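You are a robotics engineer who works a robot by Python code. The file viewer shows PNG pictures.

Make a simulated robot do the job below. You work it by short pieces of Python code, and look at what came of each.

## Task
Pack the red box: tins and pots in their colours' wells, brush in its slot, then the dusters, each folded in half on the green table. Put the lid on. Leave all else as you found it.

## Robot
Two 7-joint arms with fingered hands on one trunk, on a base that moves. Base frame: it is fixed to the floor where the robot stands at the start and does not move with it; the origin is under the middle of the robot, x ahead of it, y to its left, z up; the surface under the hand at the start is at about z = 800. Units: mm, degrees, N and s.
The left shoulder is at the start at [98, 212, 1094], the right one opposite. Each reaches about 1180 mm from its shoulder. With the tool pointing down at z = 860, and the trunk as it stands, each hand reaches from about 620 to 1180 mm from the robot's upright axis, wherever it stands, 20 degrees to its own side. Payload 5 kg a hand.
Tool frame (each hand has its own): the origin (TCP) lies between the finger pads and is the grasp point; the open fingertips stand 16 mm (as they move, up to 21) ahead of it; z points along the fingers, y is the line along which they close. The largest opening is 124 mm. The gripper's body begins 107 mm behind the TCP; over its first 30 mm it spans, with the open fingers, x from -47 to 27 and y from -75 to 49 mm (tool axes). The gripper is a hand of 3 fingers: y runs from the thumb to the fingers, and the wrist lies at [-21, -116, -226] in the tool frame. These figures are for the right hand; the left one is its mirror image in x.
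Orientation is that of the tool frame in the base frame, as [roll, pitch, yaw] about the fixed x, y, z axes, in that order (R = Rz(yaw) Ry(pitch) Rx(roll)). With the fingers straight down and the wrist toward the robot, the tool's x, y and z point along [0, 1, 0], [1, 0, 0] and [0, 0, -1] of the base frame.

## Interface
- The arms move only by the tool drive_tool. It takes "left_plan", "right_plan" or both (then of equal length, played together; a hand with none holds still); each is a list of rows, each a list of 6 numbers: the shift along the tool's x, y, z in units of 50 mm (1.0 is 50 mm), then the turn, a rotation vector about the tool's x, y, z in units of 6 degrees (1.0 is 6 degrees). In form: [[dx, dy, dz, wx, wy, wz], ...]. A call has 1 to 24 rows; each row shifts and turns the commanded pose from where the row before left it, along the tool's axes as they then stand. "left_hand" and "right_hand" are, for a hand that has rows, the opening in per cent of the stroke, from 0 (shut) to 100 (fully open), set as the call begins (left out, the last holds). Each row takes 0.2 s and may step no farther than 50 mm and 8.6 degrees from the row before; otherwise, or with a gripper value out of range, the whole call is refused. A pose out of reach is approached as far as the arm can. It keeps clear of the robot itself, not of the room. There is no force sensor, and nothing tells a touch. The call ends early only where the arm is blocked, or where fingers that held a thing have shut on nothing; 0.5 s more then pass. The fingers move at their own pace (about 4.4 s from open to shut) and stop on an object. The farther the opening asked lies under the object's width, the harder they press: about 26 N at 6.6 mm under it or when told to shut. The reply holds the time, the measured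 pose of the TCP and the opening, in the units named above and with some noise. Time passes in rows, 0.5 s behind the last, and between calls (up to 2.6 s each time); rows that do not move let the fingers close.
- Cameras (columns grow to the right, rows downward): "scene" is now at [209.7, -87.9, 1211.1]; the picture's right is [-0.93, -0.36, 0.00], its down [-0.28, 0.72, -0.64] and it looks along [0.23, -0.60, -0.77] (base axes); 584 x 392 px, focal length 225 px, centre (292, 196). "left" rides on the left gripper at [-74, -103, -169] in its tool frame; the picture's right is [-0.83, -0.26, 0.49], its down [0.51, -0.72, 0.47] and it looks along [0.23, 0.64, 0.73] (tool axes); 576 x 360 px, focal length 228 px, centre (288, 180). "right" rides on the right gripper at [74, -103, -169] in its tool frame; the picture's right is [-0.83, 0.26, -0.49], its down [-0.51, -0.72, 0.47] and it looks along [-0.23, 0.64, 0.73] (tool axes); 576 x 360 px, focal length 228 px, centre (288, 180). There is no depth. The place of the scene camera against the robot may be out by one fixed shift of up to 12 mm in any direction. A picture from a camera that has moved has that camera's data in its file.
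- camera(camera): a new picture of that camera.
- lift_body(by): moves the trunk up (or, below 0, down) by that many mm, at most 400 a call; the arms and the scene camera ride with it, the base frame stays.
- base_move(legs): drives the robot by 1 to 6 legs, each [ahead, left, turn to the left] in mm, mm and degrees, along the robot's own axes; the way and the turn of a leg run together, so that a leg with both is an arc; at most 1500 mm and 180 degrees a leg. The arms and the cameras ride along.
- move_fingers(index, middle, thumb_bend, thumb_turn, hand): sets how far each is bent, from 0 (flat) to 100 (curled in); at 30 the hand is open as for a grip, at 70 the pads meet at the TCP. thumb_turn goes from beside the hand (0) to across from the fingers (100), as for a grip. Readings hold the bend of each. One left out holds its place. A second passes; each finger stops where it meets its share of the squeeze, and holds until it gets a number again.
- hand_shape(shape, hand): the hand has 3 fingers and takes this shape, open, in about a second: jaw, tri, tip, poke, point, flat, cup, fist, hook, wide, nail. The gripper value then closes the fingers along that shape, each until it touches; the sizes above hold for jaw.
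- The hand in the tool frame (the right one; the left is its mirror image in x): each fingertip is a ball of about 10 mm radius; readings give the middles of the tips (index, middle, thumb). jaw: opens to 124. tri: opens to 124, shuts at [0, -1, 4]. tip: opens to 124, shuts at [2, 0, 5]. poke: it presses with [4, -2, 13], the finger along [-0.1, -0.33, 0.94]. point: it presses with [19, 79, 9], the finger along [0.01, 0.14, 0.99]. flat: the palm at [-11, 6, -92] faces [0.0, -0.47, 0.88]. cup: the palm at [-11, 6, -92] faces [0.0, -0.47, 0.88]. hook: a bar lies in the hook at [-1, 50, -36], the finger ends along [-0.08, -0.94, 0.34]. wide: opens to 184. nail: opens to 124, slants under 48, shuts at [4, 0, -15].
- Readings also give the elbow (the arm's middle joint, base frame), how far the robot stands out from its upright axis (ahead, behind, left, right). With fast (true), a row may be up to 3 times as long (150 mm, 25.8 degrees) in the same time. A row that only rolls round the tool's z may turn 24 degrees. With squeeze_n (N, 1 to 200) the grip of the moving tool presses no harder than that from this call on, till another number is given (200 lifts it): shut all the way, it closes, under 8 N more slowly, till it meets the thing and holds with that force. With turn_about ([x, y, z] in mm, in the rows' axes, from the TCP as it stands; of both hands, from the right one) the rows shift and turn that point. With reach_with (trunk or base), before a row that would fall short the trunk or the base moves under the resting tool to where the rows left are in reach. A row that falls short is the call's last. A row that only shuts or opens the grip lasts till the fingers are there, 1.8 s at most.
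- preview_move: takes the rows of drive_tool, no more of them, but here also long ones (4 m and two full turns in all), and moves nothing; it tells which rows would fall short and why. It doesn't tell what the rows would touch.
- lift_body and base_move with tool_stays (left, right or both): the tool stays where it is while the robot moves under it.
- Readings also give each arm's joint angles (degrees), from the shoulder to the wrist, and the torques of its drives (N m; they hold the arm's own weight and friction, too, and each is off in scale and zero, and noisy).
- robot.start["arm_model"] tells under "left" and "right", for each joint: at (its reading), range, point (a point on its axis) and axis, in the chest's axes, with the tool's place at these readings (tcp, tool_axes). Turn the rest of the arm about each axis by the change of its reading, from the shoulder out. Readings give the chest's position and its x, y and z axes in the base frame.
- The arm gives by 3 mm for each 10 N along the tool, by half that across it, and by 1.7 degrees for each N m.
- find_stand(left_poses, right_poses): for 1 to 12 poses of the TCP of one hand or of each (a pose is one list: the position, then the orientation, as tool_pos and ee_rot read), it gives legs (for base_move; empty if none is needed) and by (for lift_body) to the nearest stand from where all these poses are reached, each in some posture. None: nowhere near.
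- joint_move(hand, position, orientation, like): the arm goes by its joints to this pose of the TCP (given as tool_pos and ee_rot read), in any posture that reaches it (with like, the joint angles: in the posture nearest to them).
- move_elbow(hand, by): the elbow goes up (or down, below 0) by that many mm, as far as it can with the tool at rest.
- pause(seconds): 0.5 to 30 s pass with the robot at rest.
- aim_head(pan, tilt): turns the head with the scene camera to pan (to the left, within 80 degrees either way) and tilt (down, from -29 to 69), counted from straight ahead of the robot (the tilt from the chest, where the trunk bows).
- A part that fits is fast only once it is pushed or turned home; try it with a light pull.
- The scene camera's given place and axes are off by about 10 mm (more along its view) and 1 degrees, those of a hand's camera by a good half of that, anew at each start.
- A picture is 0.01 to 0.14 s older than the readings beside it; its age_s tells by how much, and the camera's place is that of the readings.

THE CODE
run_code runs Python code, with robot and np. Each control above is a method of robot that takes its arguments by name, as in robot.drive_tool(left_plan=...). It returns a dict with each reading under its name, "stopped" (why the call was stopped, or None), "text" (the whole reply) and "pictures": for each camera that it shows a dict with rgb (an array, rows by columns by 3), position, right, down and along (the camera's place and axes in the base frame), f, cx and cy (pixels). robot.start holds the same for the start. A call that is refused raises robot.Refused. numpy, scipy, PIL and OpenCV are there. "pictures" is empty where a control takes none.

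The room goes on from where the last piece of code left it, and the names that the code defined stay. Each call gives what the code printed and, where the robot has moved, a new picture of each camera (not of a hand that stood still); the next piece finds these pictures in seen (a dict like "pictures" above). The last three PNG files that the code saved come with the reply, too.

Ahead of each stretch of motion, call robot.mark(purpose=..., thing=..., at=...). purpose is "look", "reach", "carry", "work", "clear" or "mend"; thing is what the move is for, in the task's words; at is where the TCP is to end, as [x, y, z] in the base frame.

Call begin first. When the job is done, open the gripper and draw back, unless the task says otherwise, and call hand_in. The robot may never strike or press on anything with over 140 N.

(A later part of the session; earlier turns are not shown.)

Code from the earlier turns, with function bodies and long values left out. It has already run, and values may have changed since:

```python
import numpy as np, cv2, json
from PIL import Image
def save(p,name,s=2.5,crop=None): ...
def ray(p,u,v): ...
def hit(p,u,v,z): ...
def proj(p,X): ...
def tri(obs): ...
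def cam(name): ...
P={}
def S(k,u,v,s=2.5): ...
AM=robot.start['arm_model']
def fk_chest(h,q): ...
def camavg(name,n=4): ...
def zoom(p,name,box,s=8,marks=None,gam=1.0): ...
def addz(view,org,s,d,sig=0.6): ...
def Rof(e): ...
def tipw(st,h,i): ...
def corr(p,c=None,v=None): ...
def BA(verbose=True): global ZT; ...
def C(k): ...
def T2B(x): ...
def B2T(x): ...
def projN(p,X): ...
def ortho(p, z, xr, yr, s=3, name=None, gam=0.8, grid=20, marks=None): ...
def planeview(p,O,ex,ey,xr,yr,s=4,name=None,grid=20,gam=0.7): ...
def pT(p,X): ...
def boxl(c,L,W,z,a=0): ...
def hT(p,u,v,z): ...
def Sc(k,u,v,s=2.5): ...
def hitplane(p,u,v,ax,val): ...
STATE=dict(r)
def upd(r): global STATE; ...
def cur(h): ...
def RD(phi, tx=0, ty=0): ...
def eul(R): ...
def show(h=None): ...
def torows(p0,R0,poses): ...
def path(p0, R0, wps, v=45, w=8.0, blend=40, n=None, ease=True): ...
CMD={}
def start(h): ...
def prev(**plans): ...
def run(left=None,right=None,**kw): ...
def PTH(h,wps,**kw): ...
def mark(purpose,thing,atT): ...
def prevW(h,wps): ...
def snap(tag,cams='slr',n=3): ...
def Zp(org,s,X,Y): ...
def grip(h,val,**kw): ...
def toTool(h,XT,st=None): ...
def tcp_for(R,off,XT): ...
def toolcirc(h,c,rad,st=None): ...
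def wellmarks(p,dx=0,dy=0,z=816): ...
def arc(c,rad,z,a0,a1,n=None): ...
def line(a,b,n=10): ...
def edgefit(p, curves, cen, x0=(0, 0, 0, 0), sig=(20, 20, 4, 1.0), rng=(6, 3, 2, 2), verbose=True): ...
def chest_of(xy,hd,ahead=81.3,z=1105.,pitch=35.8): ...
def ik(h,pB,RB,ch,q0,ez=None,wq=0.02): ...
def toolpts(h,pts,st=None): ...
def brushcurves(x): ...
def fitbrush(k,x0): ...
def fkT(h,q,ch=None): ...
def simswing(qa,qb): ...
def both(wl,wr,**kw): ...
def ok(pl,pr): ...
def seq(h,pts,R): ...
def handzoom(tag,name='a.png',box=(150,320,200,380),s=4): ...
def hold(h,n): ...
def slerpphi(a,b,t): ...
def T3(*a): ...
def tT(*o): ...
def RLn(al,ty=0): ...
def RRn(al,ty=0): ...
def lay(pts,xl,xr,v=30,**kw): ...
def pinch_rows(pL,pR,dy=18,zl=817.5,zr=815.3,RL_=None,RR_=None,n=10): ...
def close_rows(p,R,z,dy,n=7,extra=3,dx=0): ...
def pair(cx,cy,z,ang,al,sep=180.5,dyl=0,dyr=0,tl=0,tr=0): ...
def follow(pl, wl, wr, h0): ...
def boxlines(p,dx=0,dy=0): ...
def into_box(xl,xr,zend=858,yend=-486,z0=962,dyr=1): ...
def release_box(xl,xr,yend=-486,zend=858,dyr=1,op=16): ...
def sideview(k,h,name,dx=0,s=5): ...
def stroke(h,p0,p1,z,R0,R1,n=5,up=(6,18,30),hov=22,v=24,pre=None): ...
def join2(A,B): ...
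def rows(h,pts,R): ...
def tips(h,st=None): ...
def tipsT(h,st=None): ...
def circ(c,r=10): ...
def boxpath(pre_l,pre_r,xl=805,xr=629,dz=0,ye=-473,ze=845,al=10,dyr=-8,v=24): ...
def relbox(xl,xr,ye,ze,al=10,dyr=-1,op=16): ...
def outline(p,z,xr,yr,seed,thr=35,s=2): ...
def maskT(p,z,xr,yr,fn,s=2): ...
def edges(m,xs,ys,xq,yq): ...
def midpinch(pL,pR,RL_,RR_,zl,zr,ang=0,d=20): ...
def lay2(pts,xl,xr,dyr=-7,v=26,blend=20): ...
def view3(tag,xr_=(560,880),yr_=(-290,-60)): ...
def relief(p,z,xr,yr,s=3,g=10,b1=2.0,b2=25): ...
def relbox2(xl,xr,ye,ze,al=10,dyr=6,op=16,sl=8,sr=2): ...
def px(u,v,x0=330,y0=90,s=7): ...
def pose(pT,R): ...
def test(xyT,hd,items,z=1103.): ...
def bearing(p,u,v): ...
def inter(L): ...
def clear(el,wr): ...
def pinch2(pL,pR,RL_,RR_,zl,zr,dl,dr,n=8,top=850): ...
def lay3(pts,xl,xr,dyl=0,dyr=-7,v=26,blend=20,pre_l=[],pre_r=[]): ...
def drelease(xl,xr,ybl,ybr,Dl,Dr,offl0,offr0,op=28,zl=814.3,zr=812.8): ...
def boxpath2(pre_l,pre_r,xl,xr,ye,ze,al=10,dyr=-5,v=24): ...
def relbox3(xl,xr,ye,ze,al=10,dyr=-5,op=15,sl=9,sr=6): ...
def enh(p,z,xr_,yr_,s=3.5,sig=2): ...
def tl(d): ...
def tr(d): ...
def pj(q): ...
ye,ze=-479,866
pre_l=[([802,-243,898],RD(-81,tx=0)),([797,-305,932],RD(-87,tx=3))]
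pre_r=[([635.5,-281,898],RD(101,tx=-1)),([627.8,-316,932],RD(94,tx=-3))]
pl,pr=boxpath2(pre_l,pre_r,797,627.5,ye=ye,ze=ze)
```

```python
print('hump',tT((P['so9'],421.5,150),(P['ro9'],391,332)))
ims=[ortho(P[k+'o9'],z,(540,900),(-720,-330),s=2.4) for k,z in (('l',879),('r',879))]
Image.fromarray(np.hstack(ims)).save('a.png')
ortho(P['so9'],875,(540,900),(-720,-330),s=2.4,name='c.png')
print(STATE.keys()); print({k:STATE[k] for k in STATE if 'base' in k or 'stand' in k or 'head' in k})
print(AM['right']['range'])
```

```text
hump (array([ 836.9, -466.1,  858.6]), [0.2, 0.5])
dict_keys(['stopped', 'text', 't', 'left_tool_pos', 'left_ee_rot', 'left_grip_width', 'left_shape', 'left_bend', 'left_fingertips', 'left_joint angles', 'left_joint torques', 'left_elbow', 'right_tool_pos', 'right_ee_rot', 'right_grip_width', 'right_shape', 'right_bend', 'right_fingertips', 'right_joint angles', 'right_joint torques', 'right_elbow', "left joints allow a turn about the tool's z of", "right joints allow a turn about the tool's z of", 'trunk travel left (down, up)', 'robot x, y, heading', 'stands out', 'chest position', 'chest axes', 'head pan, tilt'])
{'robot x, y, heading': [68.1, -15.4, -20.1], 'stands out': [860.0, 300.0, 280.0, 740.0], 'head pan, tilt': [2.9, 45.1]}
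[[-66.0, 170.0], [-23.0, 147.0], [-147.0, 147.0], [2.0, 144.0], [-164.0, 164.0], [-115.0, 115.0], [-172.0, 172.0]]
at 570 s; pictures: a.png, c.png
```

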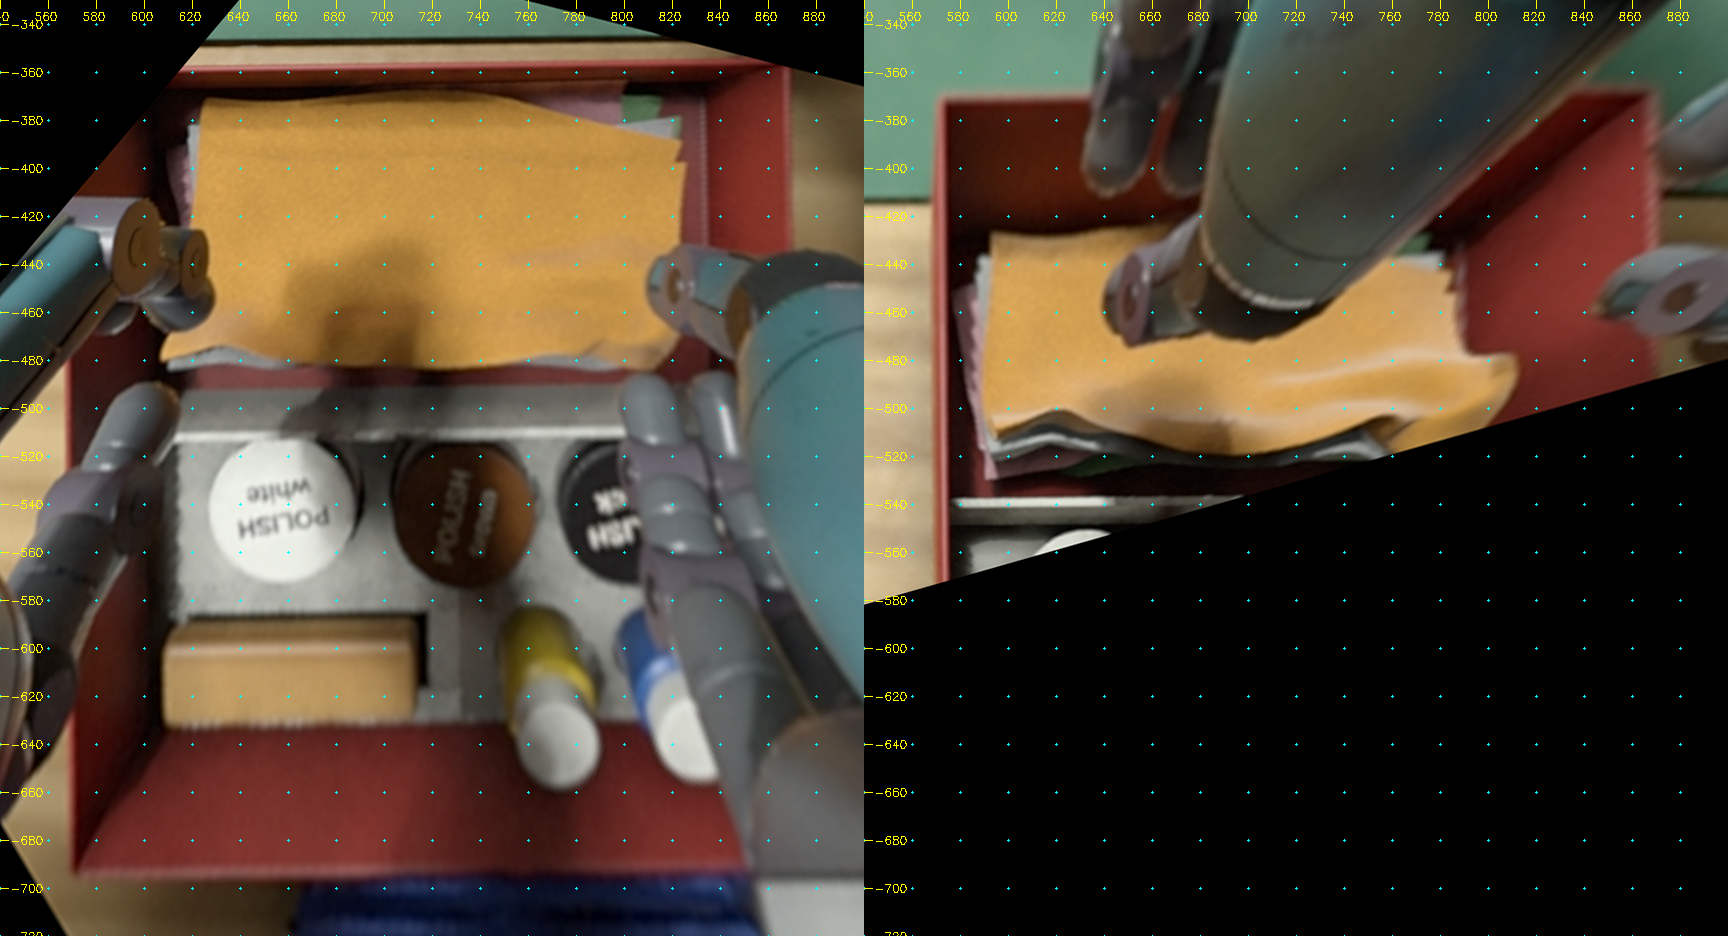

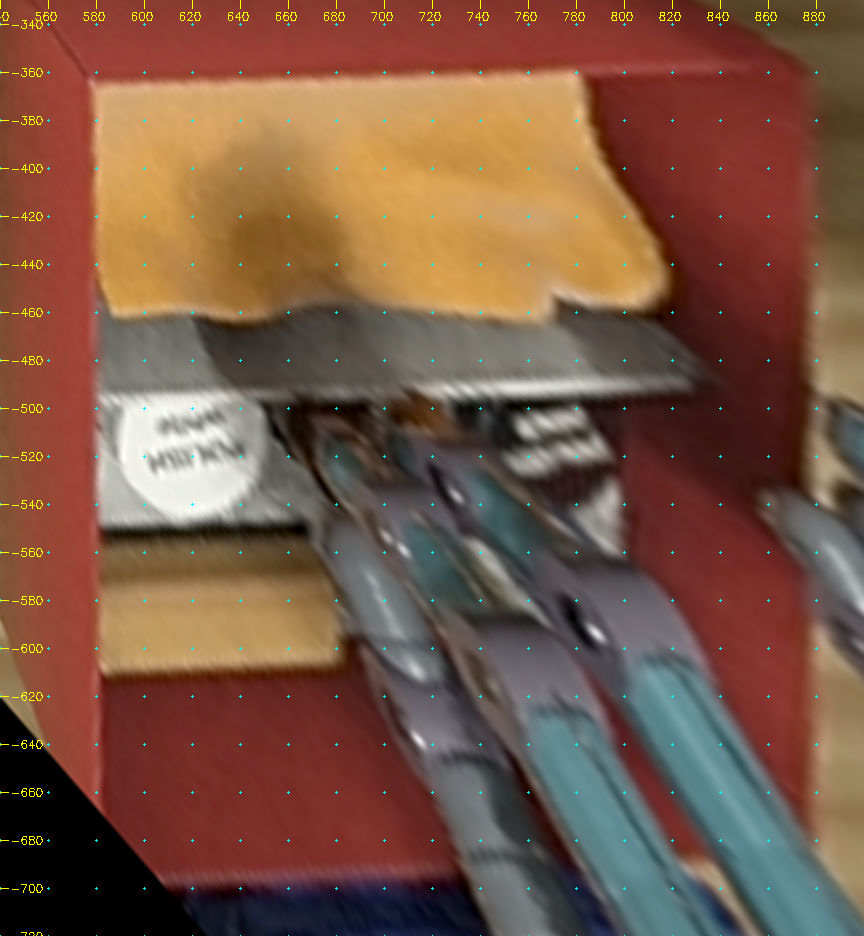

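```python
qR0=np.array(STATE['right_joint angles'],float); qL0=np.array(STATE['left_joint angles'],float)
def test2(xyT,hd,items,q0,h='right',z=1102.):
    xy=T2B([xyT[0],xyT[1],0])[:2]; ch=chest_of(xy,hd,ahead=82.5,z=z); out=[]; q=q0
    for p,R in items:
        q,e,el=ik(h,T2B(p),R,ch,q)
        lo,hi=np.array(AM[h]['range']).T; m=np.minimum(q-lo,hi-q)
        out.append('e%.0f m%.0f(q%d) q=%s el=%s'%(e,m.min(),m.argmin()+1,q.round(0).astype(int).tolist(),el.round(0).astype(int).tolist()))
    return out
for hd in (-20,-35,-50,-65):
    for ph0,ph1 in ((-4,90),(-4,-90),(176,90)):
        o=test2((70,0),hd,[([450,-520,950],RD((90+ph0)/2)),([152.5,-555,900],RD(ph0)),([152.5,-555,838],RD(ph0)),([450,-540,940],RD((ph0+ph1)/2)),([719,-526,900],RD(ph1))],qR0)
        print(hd,ph0,ph1); print('   ',o[2]); print('   ',o[4])
```

```text
-20 -4 90
    e61 m2(q2) q=[108, 145, -90, 139, 107, -52, -21] el=[-266, -466, 1205]
    e0 m24(q6) q=[119, 64, -76, 83, 122, -91, -78] el=[302, -673, 1070]
-20 -4 -90
    e61 m2(q2) q=[108, 145, -90, 139, 107, -52, -21] el=[-266, -466, 1205]
    e0 m2(q6) q=[132, 60, -93, 109, 63, -113, 122] el=[332, -660, 1117]
-20 176 90
    e13 m2(q4) q=[91, 124, -74, 142, 103, -103, -166] el=[-126, -602, 1238]
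    e0 m23(q6) q=[116, 63, -71, 83, 121, -92, -78] el=[303, -672, 1058]
-35 -4 90
    e18 m2(q4) q=[105, 137, -88, 142, 112, -38, -30] el=[-350, -431, 1205]
    e0 m22(q6) q=[121, 41, -77, 73, 120, -93, -80] el=[302, -654, 1065]
-35 -4 -90
    e18 m2(q4) q=[105, 137, -88, 142, 112, -38, -30] el=[-350, -431, 1205]
    e0 m2(q6) q=[128, 38, -89, 99, 60, -113, 119] el=[321, -643, 1105]
-35 176 90
    e1 m2(q4) q=[63, 104, -39, 142, 105, -108, -156] el=[-140, -653, 1188]
    e0 m23(q6) q=[123, 41, -80, 73, 122, -92, -81] el=[300, -655, 1076]
-50 -4 90
    e14 m2(q4) q=[109, 112, -82, 142, 98, -44, -10] el=[-387, -490, 1139]
    e0 m18(q6) q=[122, 17, -77, 58, 118, -97, -85] el=[302, -607, 1067]
-50 -4 -90
    e14 m2(q4) q=[109, 112, -82, 142, 98, -44, -10] el=[-387, -490, 1139]
    e0 m2(q6) q=[125, 17, -84, 88, 55, -113, 113] el=[303, -607, 1085]
-50 176 90
    e0 m7(q4) q=[162, 69, -135, 137, 107, -107, -153] el=[-136, -673, 1184]
    e0 m9(q5) q=[142, 14, -120, 58, 155, -82, -100] el=[308, -586, 1203]
-65 -4 90
    e0 m3(q4) q=[120, 88, -89, 141, 84, -50, 3] el=[-404, -521, 1086]
    e0 m13(q6) q=[124, -9, -78, 34, 116, -102, -96] el=[316, -518, 1087]
-65 -4 -90
    e0 m3(q4) q=[120, 88, -89, 141, 84, -50, 3] el=[-404, -521, 1086]
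    e0 m10(q6) q=[129, -3, -90, 75, 58, -105, 109] el=[279, -556, 1117]
-65 176 90
    e0 m6(q6) q=[143, 50, -113, 129, 108, -109, -154] el=[-141, -666, 1174]
    e0 m14(q2) q=[133, -9, -104, 34, 143, -95, -101] el=[316, -516, 1138]
at 570 s; pictures: none, as the robot has not moved
```

```python
print([k for k in P.keys()][:60])
Image.fromarray((255*(cv2.resize(robot.start['pictures']['scene']['rgb'],None,fx=2.4,fy=2.4,interpolation=cv2.INTER_CUBIC)/255.)**0.6).astype(np.uint8)).save('a.png')
for k in P:
    if isinstance(P[k],dict) and P[k].get('f')==225 or (isinstance(P[k],dict) and P[k]['rgb'].shape[1]==584):
        a=B2T(P[k]['along']); b=np.degrees(np.arctan2(a[1],a[0]))
        if b<-45: print(k,B2T(P[k]['position']).round(0),round(b),a[2].round(2))
```

```text
['s0', 'r0', 'l0', 's1', 's2', 'r1', 'l1', 's3', 's4', 'l4', 'r4', 's5', 'l5', 'r5', 'l6', 'r6', 's7', 'l7', 'l8', 's9', 'l9', 'r9', 'l10', 's11', 'l11', 'l12', 's13', 'l13', 'r13', 'r14', 's15', 'l15', 'r15', 'r16', 's17', 'l17', 'r17', 'r18', 's19', 'l19', 'r19', 'r20', 's21', 'l21', 'r21', 'r22', 's23', 'l23', 'r23', 'r24', 'l24', 's25', 'l25', 'r25', 'r26', 's26', 's27', 'l27', 'r27', 'r28']
s0 [ 222.  -48. 1211.] -58 -0.77
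s2 [ 132. -251. 1238.] -71 -0.57
s3 [  50. -250. 1248.] -114 -0.5
s4 [ 150. -244. 1238.] -61 -0.57
s5 [ 150. -243. 1239.] -61 -0.57
s7 [ 150. -243. 1240.] -61 -0.57
s9 [ 150. -243. 1239.] -61 -0.57
s11 [ 150. -243. 1239.] -61 -0.57
s13 [ 150. -244. 1238.] -61 -0.57
s15 [ 230. -140. 1235.] -57 -0.57
s17 [ 230. -140. 1235.] -57 -0.57
s19 [ 230. -140. 1235.] -57 -0.57
s21 [ 229. -140. 1236.] -57 -0.57
s23 [ 230. -140. 1235.] -57 -0.57
s25 [ 230. -140. 1236.] -57 -0.57
s26 [ 230. -140. 1236.] -57 -0.57
s27 [ 230. -140. 1236.] -57 -0.57
s28 [ 230. -140. 1233.] -57 -0.57
s29 [ 230. -140. 1235.] -57 -0.57
s30 [ 229. -140. 1238.] -57 -0.57
s31 [ 229. -140. 1236.] -57 -0.57
s33 [ 229. -140. 1236.] -57 -0.57
at 570 s; pictures: a.png
```

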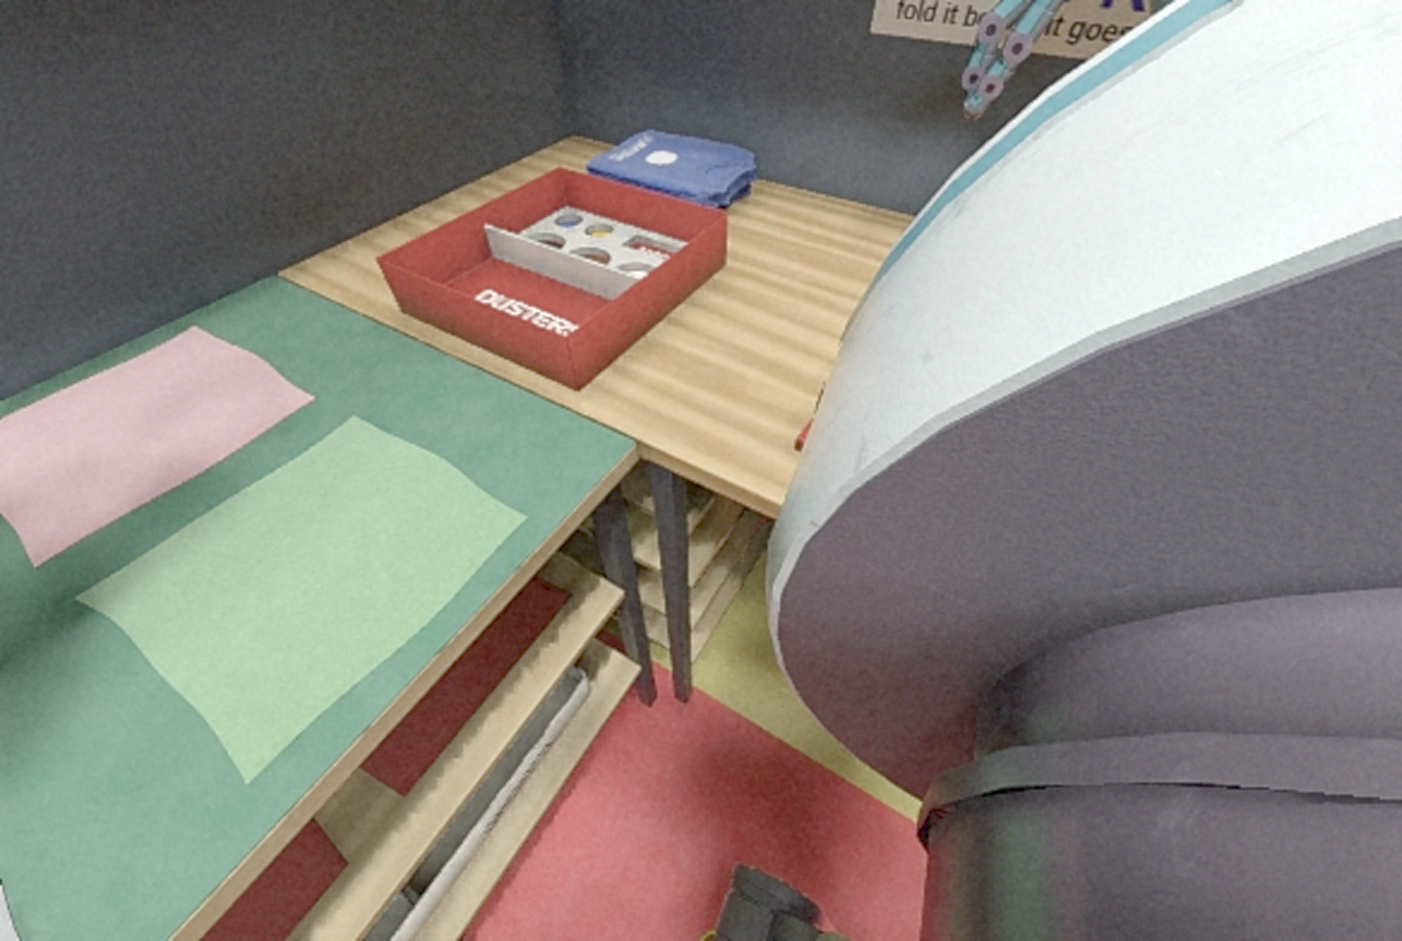

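```python
for k,n in (('s3','a.png'),('s2','c.png'),('s33','d.png')):
    Image.fromarray((255*(cv2.resize(P[k]['rgb'],None,fx=2.2,fy=2.2,interpolation=cv2.INTER_CUBIC)/255.)**0.6).astype(np.uint8)).save(n)
for k in ('s2','s3','s4','s15','s33'):
    st=P[k].get('st'); print(k, st and (st['robot x, y, heading'],st['head pan, tilt'],st['stands out']))
```

```text
Traceback (most recent call last):
  File "code229", line 4, in <module>
    st=P[k].get('st'); print(k, st and (st['robot x, y, heading'],st['head pan, tilt'],st['stands out']))
                                        ~~^^^^^^^^^^^^^^^^^^^^^^^
KeyError: 'robot x, y, heading'
at 570 s; pictures: a.png, c.png, d.png
```

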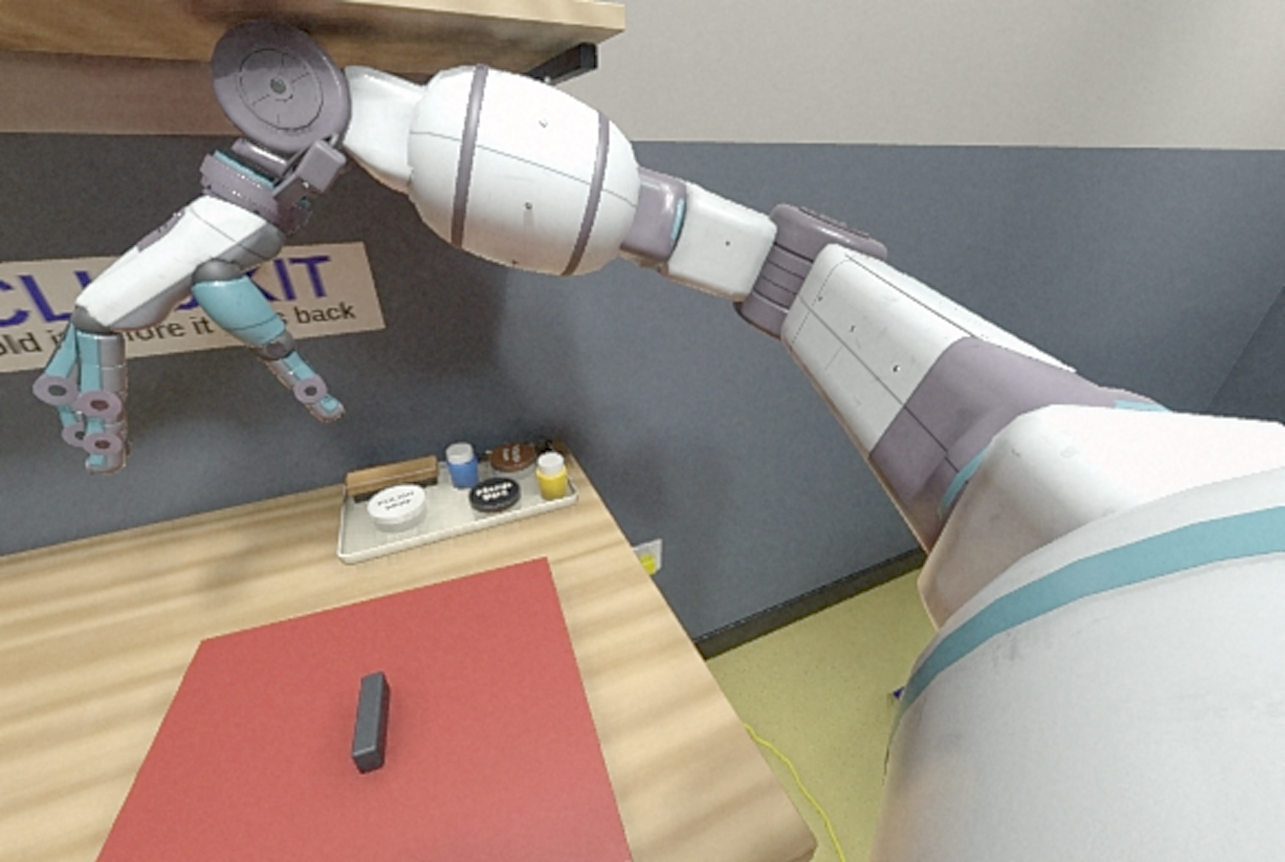

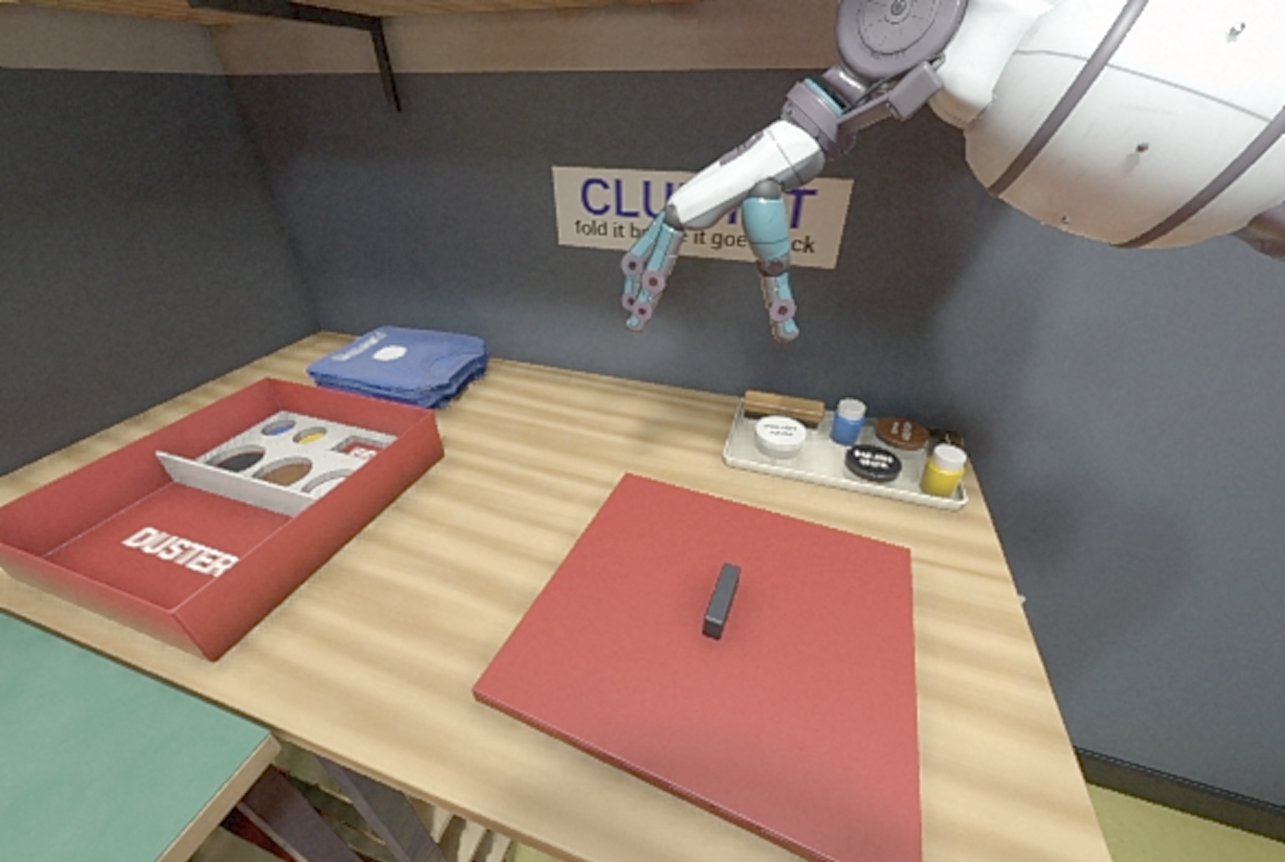

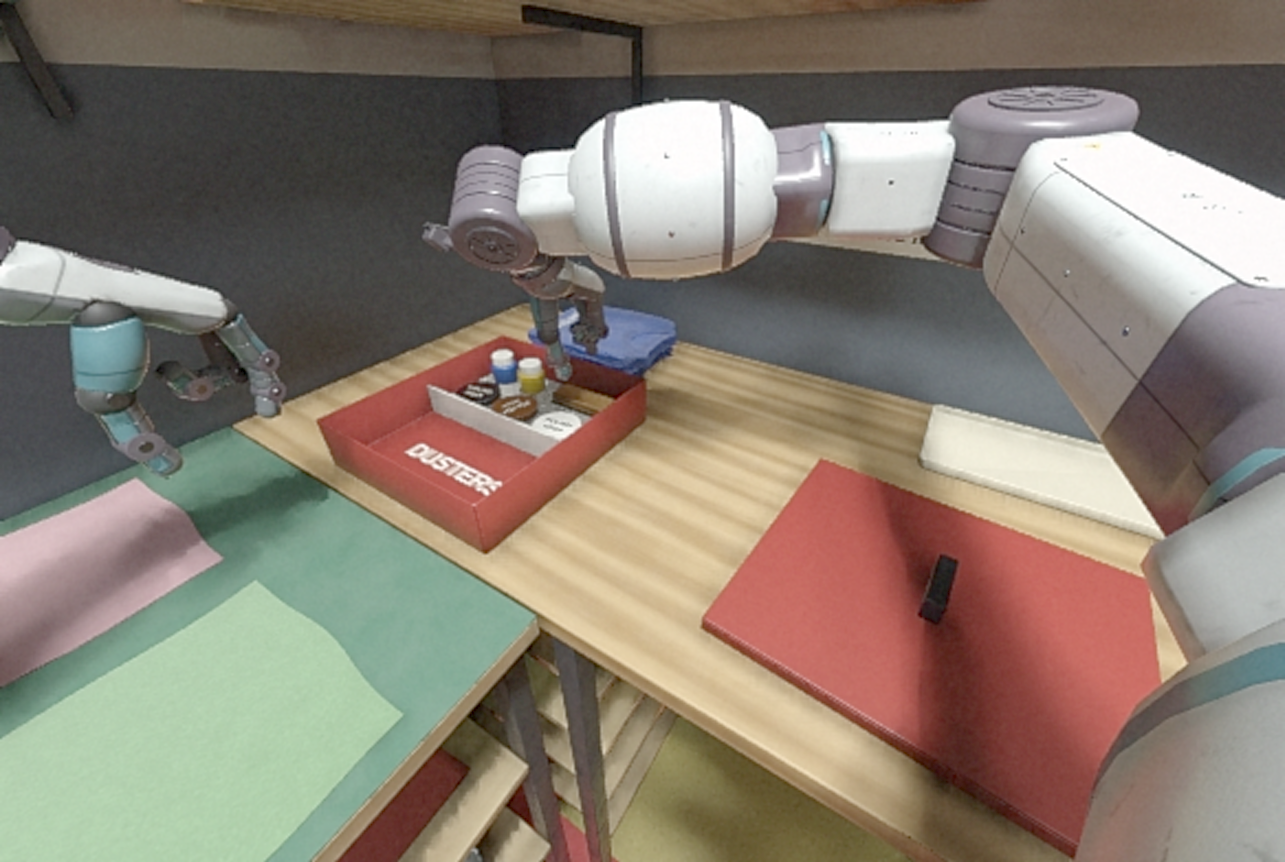

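```python
def mg(xyT,hd,items,q0,h='right',z=1102.):
    xy=T2B([xyT[0],xyT[1],0])[:2]; ch=chest_of(xy,hd,ahead=82.5,z=z); out=[]
    for (p,R),q in zip(items,q0):
        q,e,el=ik(h,T2B(p),R,ch,np.array(q,float))
        lo,hi=np.array(AM[h]['range']).T; m=np.minimum(q-lo,hi-q)
        out.append((round(e),round(m.min()),int(m.argmin()+1),round(q[3])))
    return out
for xy in ((70,0),(70,40),(70,80),(110,40),(110,80),(30,40)):
    for hd in (-45,-52,-60,-66):
        print(xy,hd,mg(xy,hd,[([152.5,-555,838],RD(-4)),([719,-526,900],RD(90))],[[120,88,-89,135,84,-50,3],[122,10,-77,50,118,-97,-85]]))
```

```text
(70, 0) -45 [(17, 2, 4, 142), (0, 19, 6, 63)]
(70, 0) -52 [(12, 2, 4, 142), (0, 18, 6, 55)]
(70, 0) -60 [(4, 2, 4, 142), (0, 16, 6, 44)]
(70, 0) -66 [(0, 3, 4, 141), (0, 12, 2, 32)]
(70, 40) -45 [(0, 3, 4, 141), (0, 17, 6, 57)]
(70, 40) -52 [(0, 4, 4, 140), (0, 15, 6, 49)]
(70, 40) -60 [(0, 6, 4, 138), (0, 12, 6, 34)]
(70, 40) -66 [(0, 9, 4, 135), (1, 3, 2, 10)]
(70, 80) -45 [(0, 9, 4, 135), (0, 14, 6, 50)]
(70, 80) -52 [(0, 10, 4, 134), (0, 12, 6, 40)]
(70, 80) -60 [(0, 12, 4, 132), (0, 7, 6, 15)]
(70, 80) -66 [(0, 14, 4, 130), (13, 5, 2, 9)]
(110, 40) -45 [(0, 4, 4, 140), (0, 18, 6, 67)]
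(110, 40) -52 [(0, 4, 4, 140), (0, 17, 6, 59)]
(110, 40) -60 [(0, 6, 4, 138), (0, 15, 6, 49)]
(110, 40) -66 [(0, 8, 4, 136), (0, 13, 6, 39)]
(110, 80) -45 [(0, 9, 4, 135), (0, 15, 6, 61)]
(110, 80) -52 [(0, 10, 4, 134), (0, 14, 6, 52)]
(110, 80) -60 [(0, 11, 4, 133), (0, 11, 6, 40)]
(110, 80) -66 [(0, 13, 4, 131), (0, 8, 6, 26)]
(30, 40) -45 [(0, 4, 4, 140), (0, 15, 6, 46)]
(30, 40) -52 [(0, 5, 4, 139), (0, 12, 6, 33)]
(30, 40) -60 [(0, 8, 4, 136), (7, 7, 4, 9)]
(30, 40) -66 [(0, 10, 4, 134), (21, 2, 2, 9)]
at 570 s; pictures: none, as the robot has not moved
```

```python
ims=[ortho(P[k],0,(-900,700),(-400,1200),s=0.55,grid=200,gam=0.7) for k in ('ro5','ro7','ro9')]
Image.fromarray(np.hstack(ims[:2])).save('a.png')
Image.fromarray((255*(cv2.resize(P['ro7']['rgb'][:200,:420],None,fx=3.3,fy=3.3,interpolation=cv2.INTER_CUBIC)/255.)**0.6).astype(np.uint8)).save('c.png')
for xy in ((70,90),(80,100),(80,120)):
    for hd in (-30,-35,-40,-45):
        print(xy,hd,mg(xy,hd,[([152.5,-555,838],RD(-4)),([719,-526,900],RD(90))],[[120,88,-89,135,84,-50,3],[122,10,-77,50,118,-97,-85]]))
```

```text
(70, 90) -30 [(0, 7, 2, 134), (0, 15, 6, 64)]
(70, 90) -35 [(0, 10, 4, 134), (0, 15, 6, 60)]
(70, 90) -40 [(0, 10, 4, 134), (0, 14, 6, 54)]
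(70, 90) -45 [(0, 10, 4, 134), (0, 13, 6, 48)]
(80, 100) -30 [(0, 6, 2, 132), (0, 15, 6, 64)]
(80, 100) -35 [(0, 12, 4, 132), (0, 14, 6, 60)]
(80, 100) -40 [(0, 11, 4, 133), (0, 13, 6, 55)]
(80, 100) -45 [(0, 12, 4, 132), (0, 12, 6, 49)]
(80, 120) -30 [(0, 8, 2, 129), (0, 13, 6, 61)]
(80, 120) -35 [(0, 14, 4, 130), (0, 13, 6, 56)]
(80, 120) -40 [(0, 14, 4, 130), (0, 12, 6, 51)]
(80, 120) -45 [(0, 15, 4, 129), (0, 11, 6, 44)]
at 570 s; pictures: a.png, c.png
```

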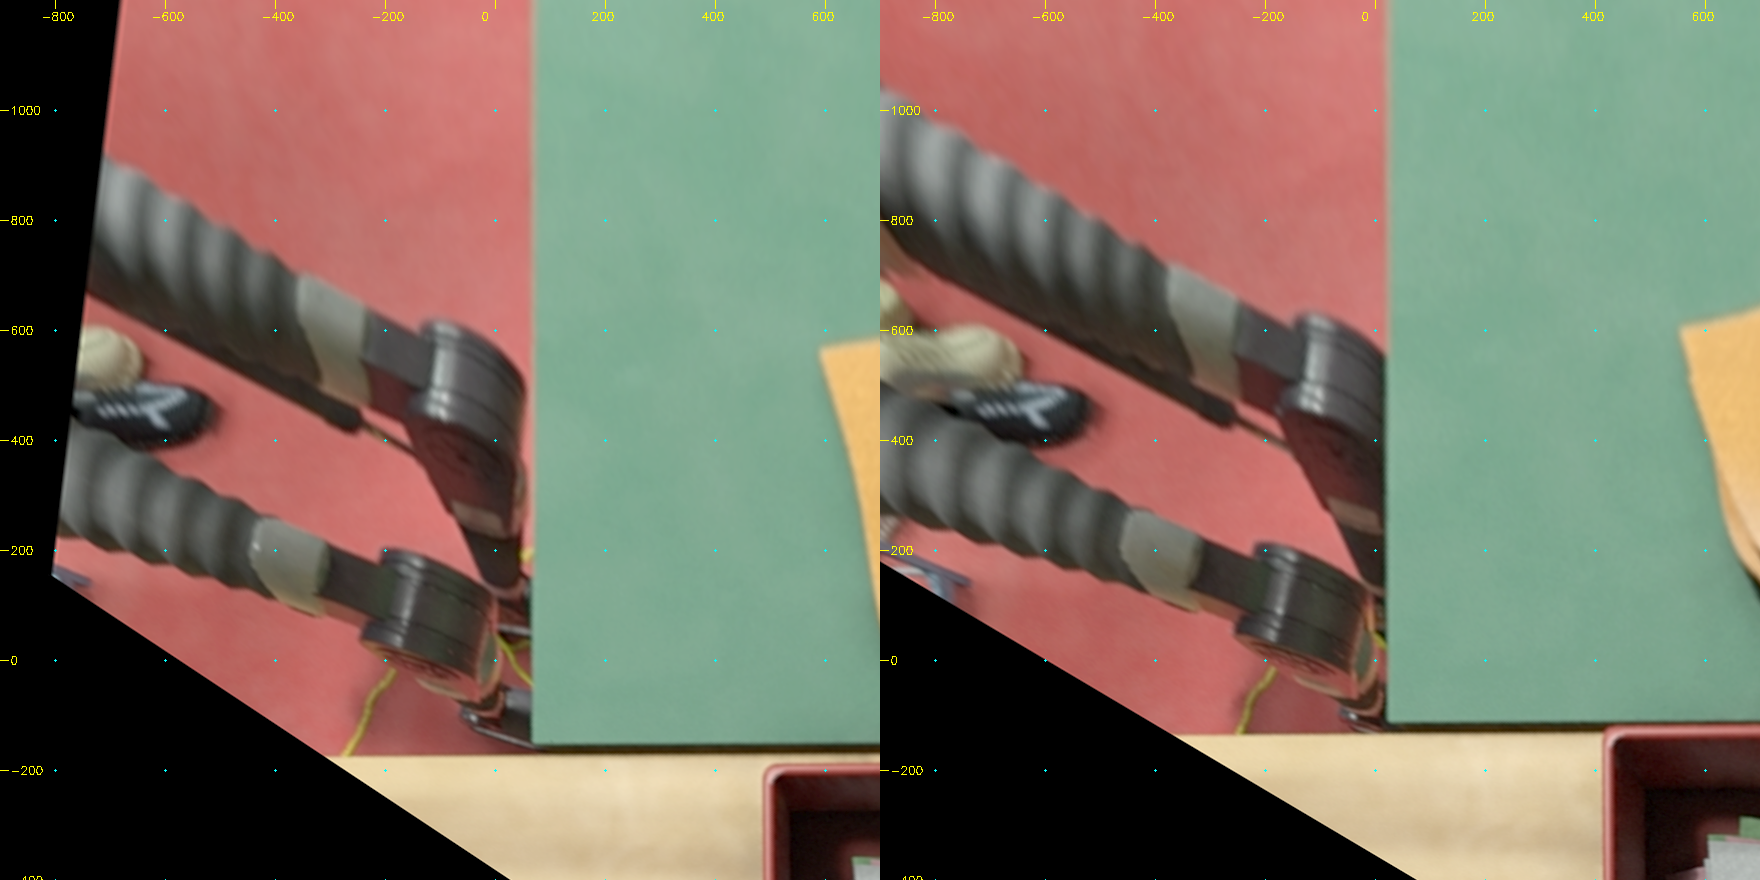

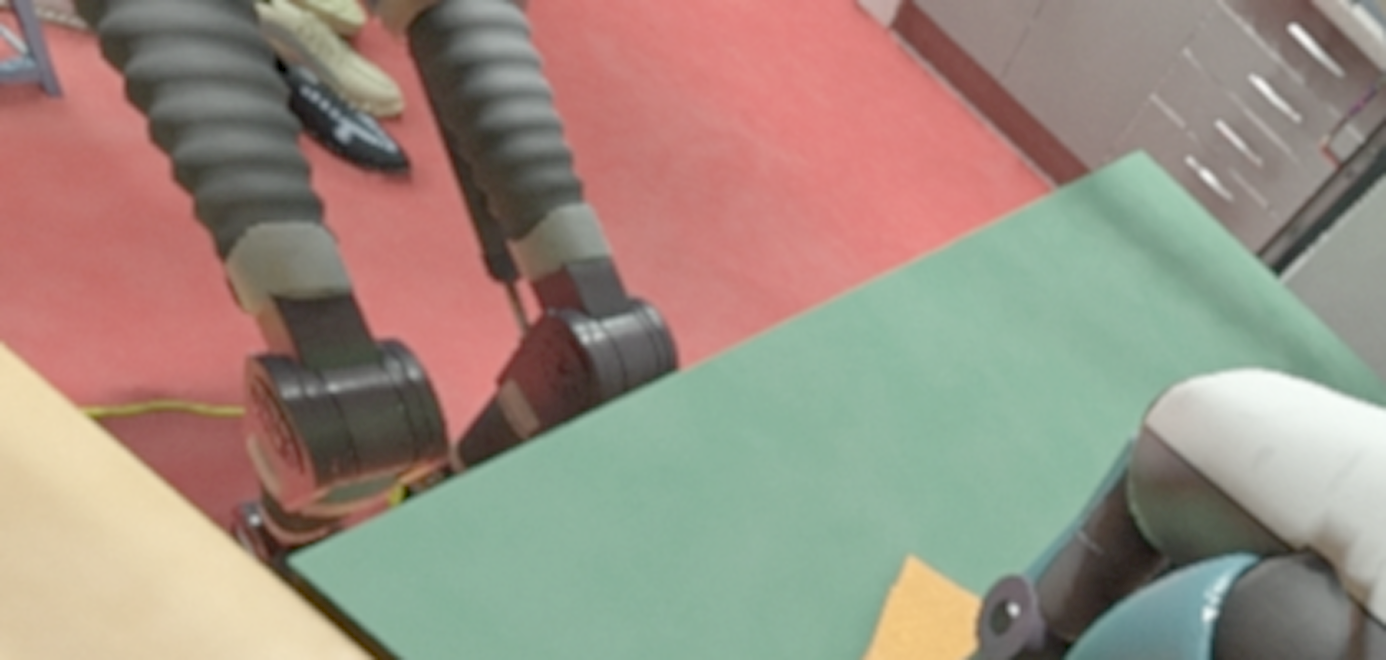

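```python
def camof(h,pT,R):
    pB=T2B(pT); s=-1 if h=='left' else 1
    return dict(position=pB+R@np.array([74*s,-103,-169.]),right=R@np.array([-0.83,0.26*s,-0.49*s]),down=R@np.array([-0.51*s,-0.72,0.47]),along=R@np.array([-0.23*s,0.64,0.73]),f=228,cx=288,cy=180)
def boxpts(c=(718,-525),w=300,l=334,z0=806,z1=879):
    C=np.array([[-1,1],[1,1],[1,-1],[-1,-1]])*[w/2,l/2]+c
    return [np.array([[*a,z1] for a in list(C)+[C[0]]])]+[np.array([[*a,z0],[*a,z1]]) for a in C]
ims=[]
for pT,R in (([850,-200,900],RD(-80)),([850,-200,880],RD(-80,tx=-20)),([830,-210,870],RD(-75,tx=-25)),([800,-200,880],RD(-70,tx=-15))):
    c=camof('left',pT,R); im=(P['lo9']['rgb']*0.7).astype(np.uint8).copy()
    for ln in boxpts():
        uv=projN(c,np.array([T2B(a) for a in ln])); cv2.polylines(im,[uv.round().astype(np.int32)],False,(0,255,0),1,cv2.LINE_AA)
    cv2.putText(im,str(B2T(c['position']).round(0)),(5,15),0,0.5,(255,255,0),1); ims.append(im)
    print(mg((80,100),-38,[(pT,R)],[[118,30,-80,95,90,-60,-15]],h='left'))
Image.fromarray(np.vstack([np.hstack(ims[:2]),np.hstack(ims[2:])])).save('a.png')
```

```text
[(0, 48, 4, 96)]
[(0, 41, 4, 103)]
[(0, 35, 4, 109)]
[(0, 31, 4, 113)]
at 570 s; pictures: a.png
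```

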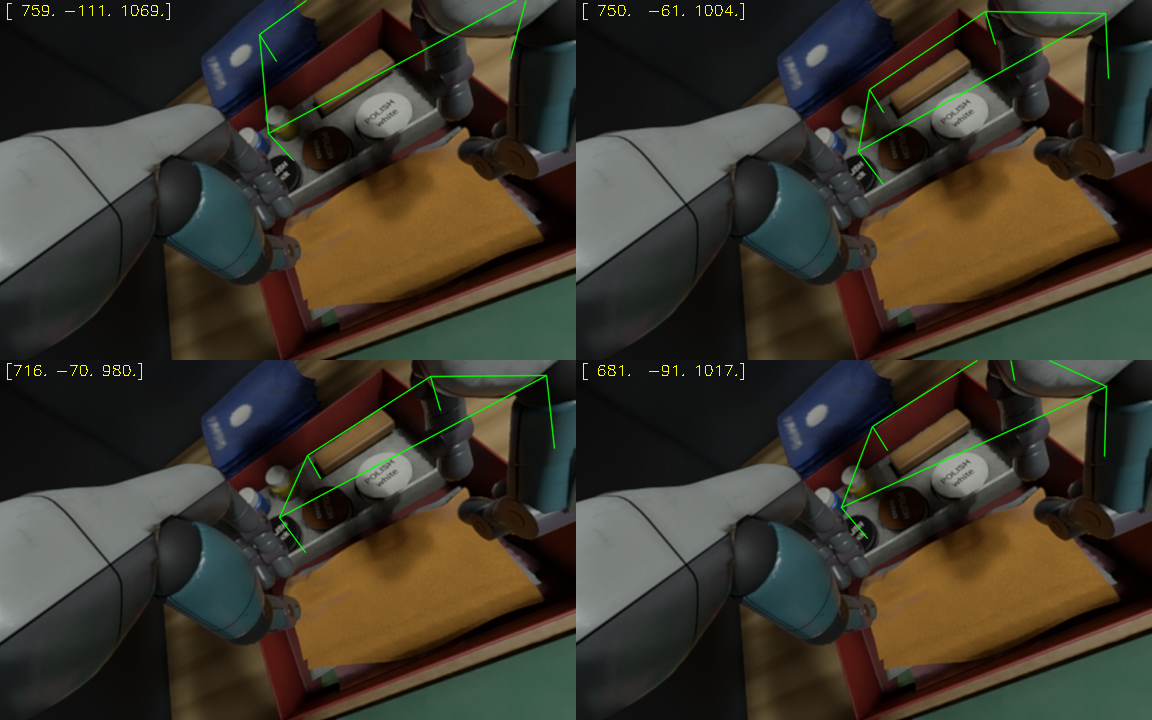

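```python
def pre(pT,new=(80,100),old=(70,0),d=18):
    c,s=np.cos(np.radians(d)),np.sin(np.radians(d)); r=np.array(pT[:2])-new
    return [old[0]+c*r[0]-s*r[1],old[1]+s*r[0]+c*r[1],pT[2]]
tl_=pre([850,-205,880]); tr_=pre([152.5,-555,925]); print(tl_,tr_)
wl=[([830,-290,945],RD(-82,tx=-5)),(tl_,RD(-85+18,tx=-30))]
wr=[(tr_,RD(-4+18))]
pl,pr=both(wl,wr,v=42,w=8,blend=60)
print(len(pl),ok(pl,pr))
print(robot.preview_move(left_plan=torows(*start('left'),pl),right_plan=torows(*start('right'),pr))['text'])
for a,b in zip(pl,pr): print(B2T(a[0]).round(0),B2T(b[0]).round(0))
```

```text
[np.float64(896.5637008316272), np.float64(-52.12915180131233), 880] [np.float64(341.3577287469892), np.float64(-600.5382860811419), 925]
12 True
every row is in reach
left fingertips at the last pose, as now bent (base frame): [[868.0, -234.0, 884.0], [893.0, -229.0, 884.0], [870.0, -198.0, 866.0]]
right fingertips at the last pose, as now bent (base frame): [[246.0, -643.0, 920.0], [248.0, -666.0, 920.0], [208.0, -654.0, 922.0]]
[ 801. -438.  938.] [ 615. -470.  936.]
[ 807. -405.  939.] [ 592. -481.  936.]
[ 815. -366.  941.] [ 565. -494.  934.]
[ 823. -327.  943.] [ 538. -507.  933.]
[ 831. -288.  942.] [ 511. -519.  932.]
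[ 841. -250.  934.] [ 484. -532.  931.]
[ 852. -212.  924.] [ 457. -545.  930.]
[ 862. -175.  914.] [ 430. -558.  929.]
[ 873. -138.  903.] [ 403. -571.  928.]
[ 883. -101.  893.] [ 376. -584.  926.]
[892. -69. 885.] [ 354. -595.  926.]
[897. -52. 880.] [ 341. -601.  925.]
at 570 s; pictures: scene
```

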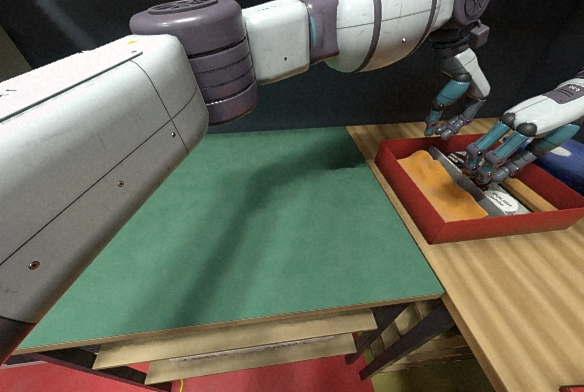

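```python
print(test2((70,0),-20.1,[(tl_,RD(-67,tx=-30))],qL0,h='left'), test2((80,100),-38.1,[([850,-205,880],RD(-85,tx=-30))],qL0,h='left'))
mark('reach','lid',tr_)
run(left=pl,right=pr,left_hand=15,right_hand=45); show()
snap('k0')
```

```text
['e0 m42(q4) q=[106, 53, -72, 102, 100, -29, -23] el=[559, 499, 994]'] ['e0 m42(q4) q=[106, 53, -72, 102, 100, -29, -23] el=[699, 424, 994]']
left T [897.  -51.6 878.8] phi -67.0 z [0.197, -0.458, -0.867] w 20.3 q [105.4, 53.1, -71.4, 101.8, 99.3, -29.5, -22.8] elbowT [556.7 498.1 989.8]
right T [ 343.1 -600.5  925.6] phi 14.1 z [-0.001, -0.004, -1.0] w 54.2 q [113.7, 129.5, -75.5, 132.3, 113.7, -54.1, -25.2] elbowT [-199.6 -566.5 1158. ]
t 573.1 stopped None chest [145.8, -42.4, 1101.8]
at 573 s; pictures: scene, right, left
```

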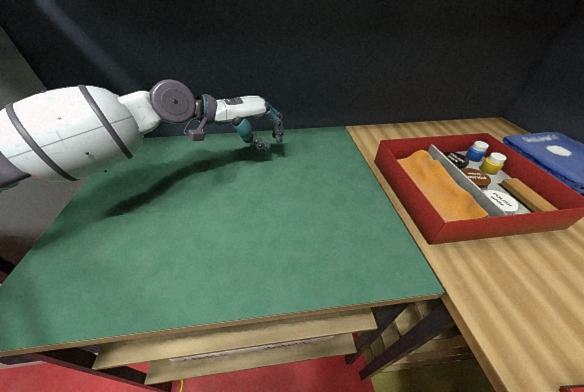

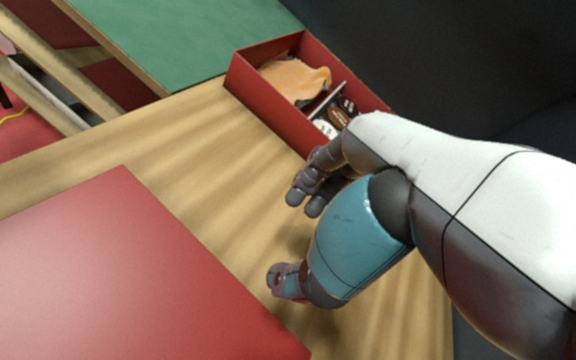

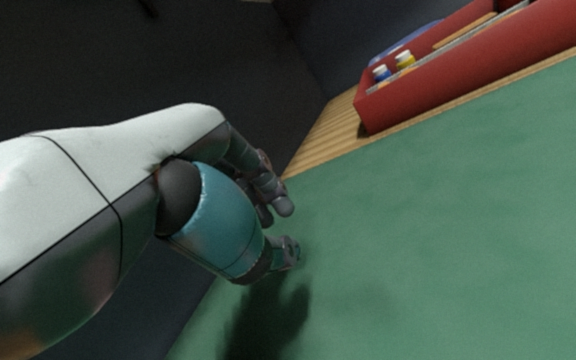

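```python
mark('reach','lid',[152.5,-555,925])
r=upd(robot.base_move(legs=[[-20,99,-18]])); CMD.clear(); show(); print(STATE['robot x, y, heading'],B2T(np.array([*STATE['robot x, y, heading'][:2],0])))
snap('k1',n=6)
ortho(P['rk1'],851,(80,240),(-630,-480),s=5,name='a.png',grid=10)
ortho(P['rk1'],822,(-60,380),(-760,-360),s=2.2,name='c.png')
```

```text
left T [ 853.6 -205.3  878.8] phi -85.0 z [0.045, -0.495, -0.868] w 20.3 q [105.5, 53.0, -71.4, 101.8, 99.3, -29.6, -22.8] elbowT [699.7 422.9 990.2]
right T [ 156.6 -556.3  925. ] phi -3.8 z [-0.002, -0.002, -1.0] w 54.5 q [113.7, 129.5, -75.5, 132.2, 113.8, -54.1, -25.3] elbowT [-348.2 -356.2 1158. ]
t 574.8 stopped None chest [163.1, 30.8, 1101.7]
[100.7, 78.8, -38.0] [84.7 95.8  0. ]
at 575 s; pictures: scene, right, left, a.png, c.png
```

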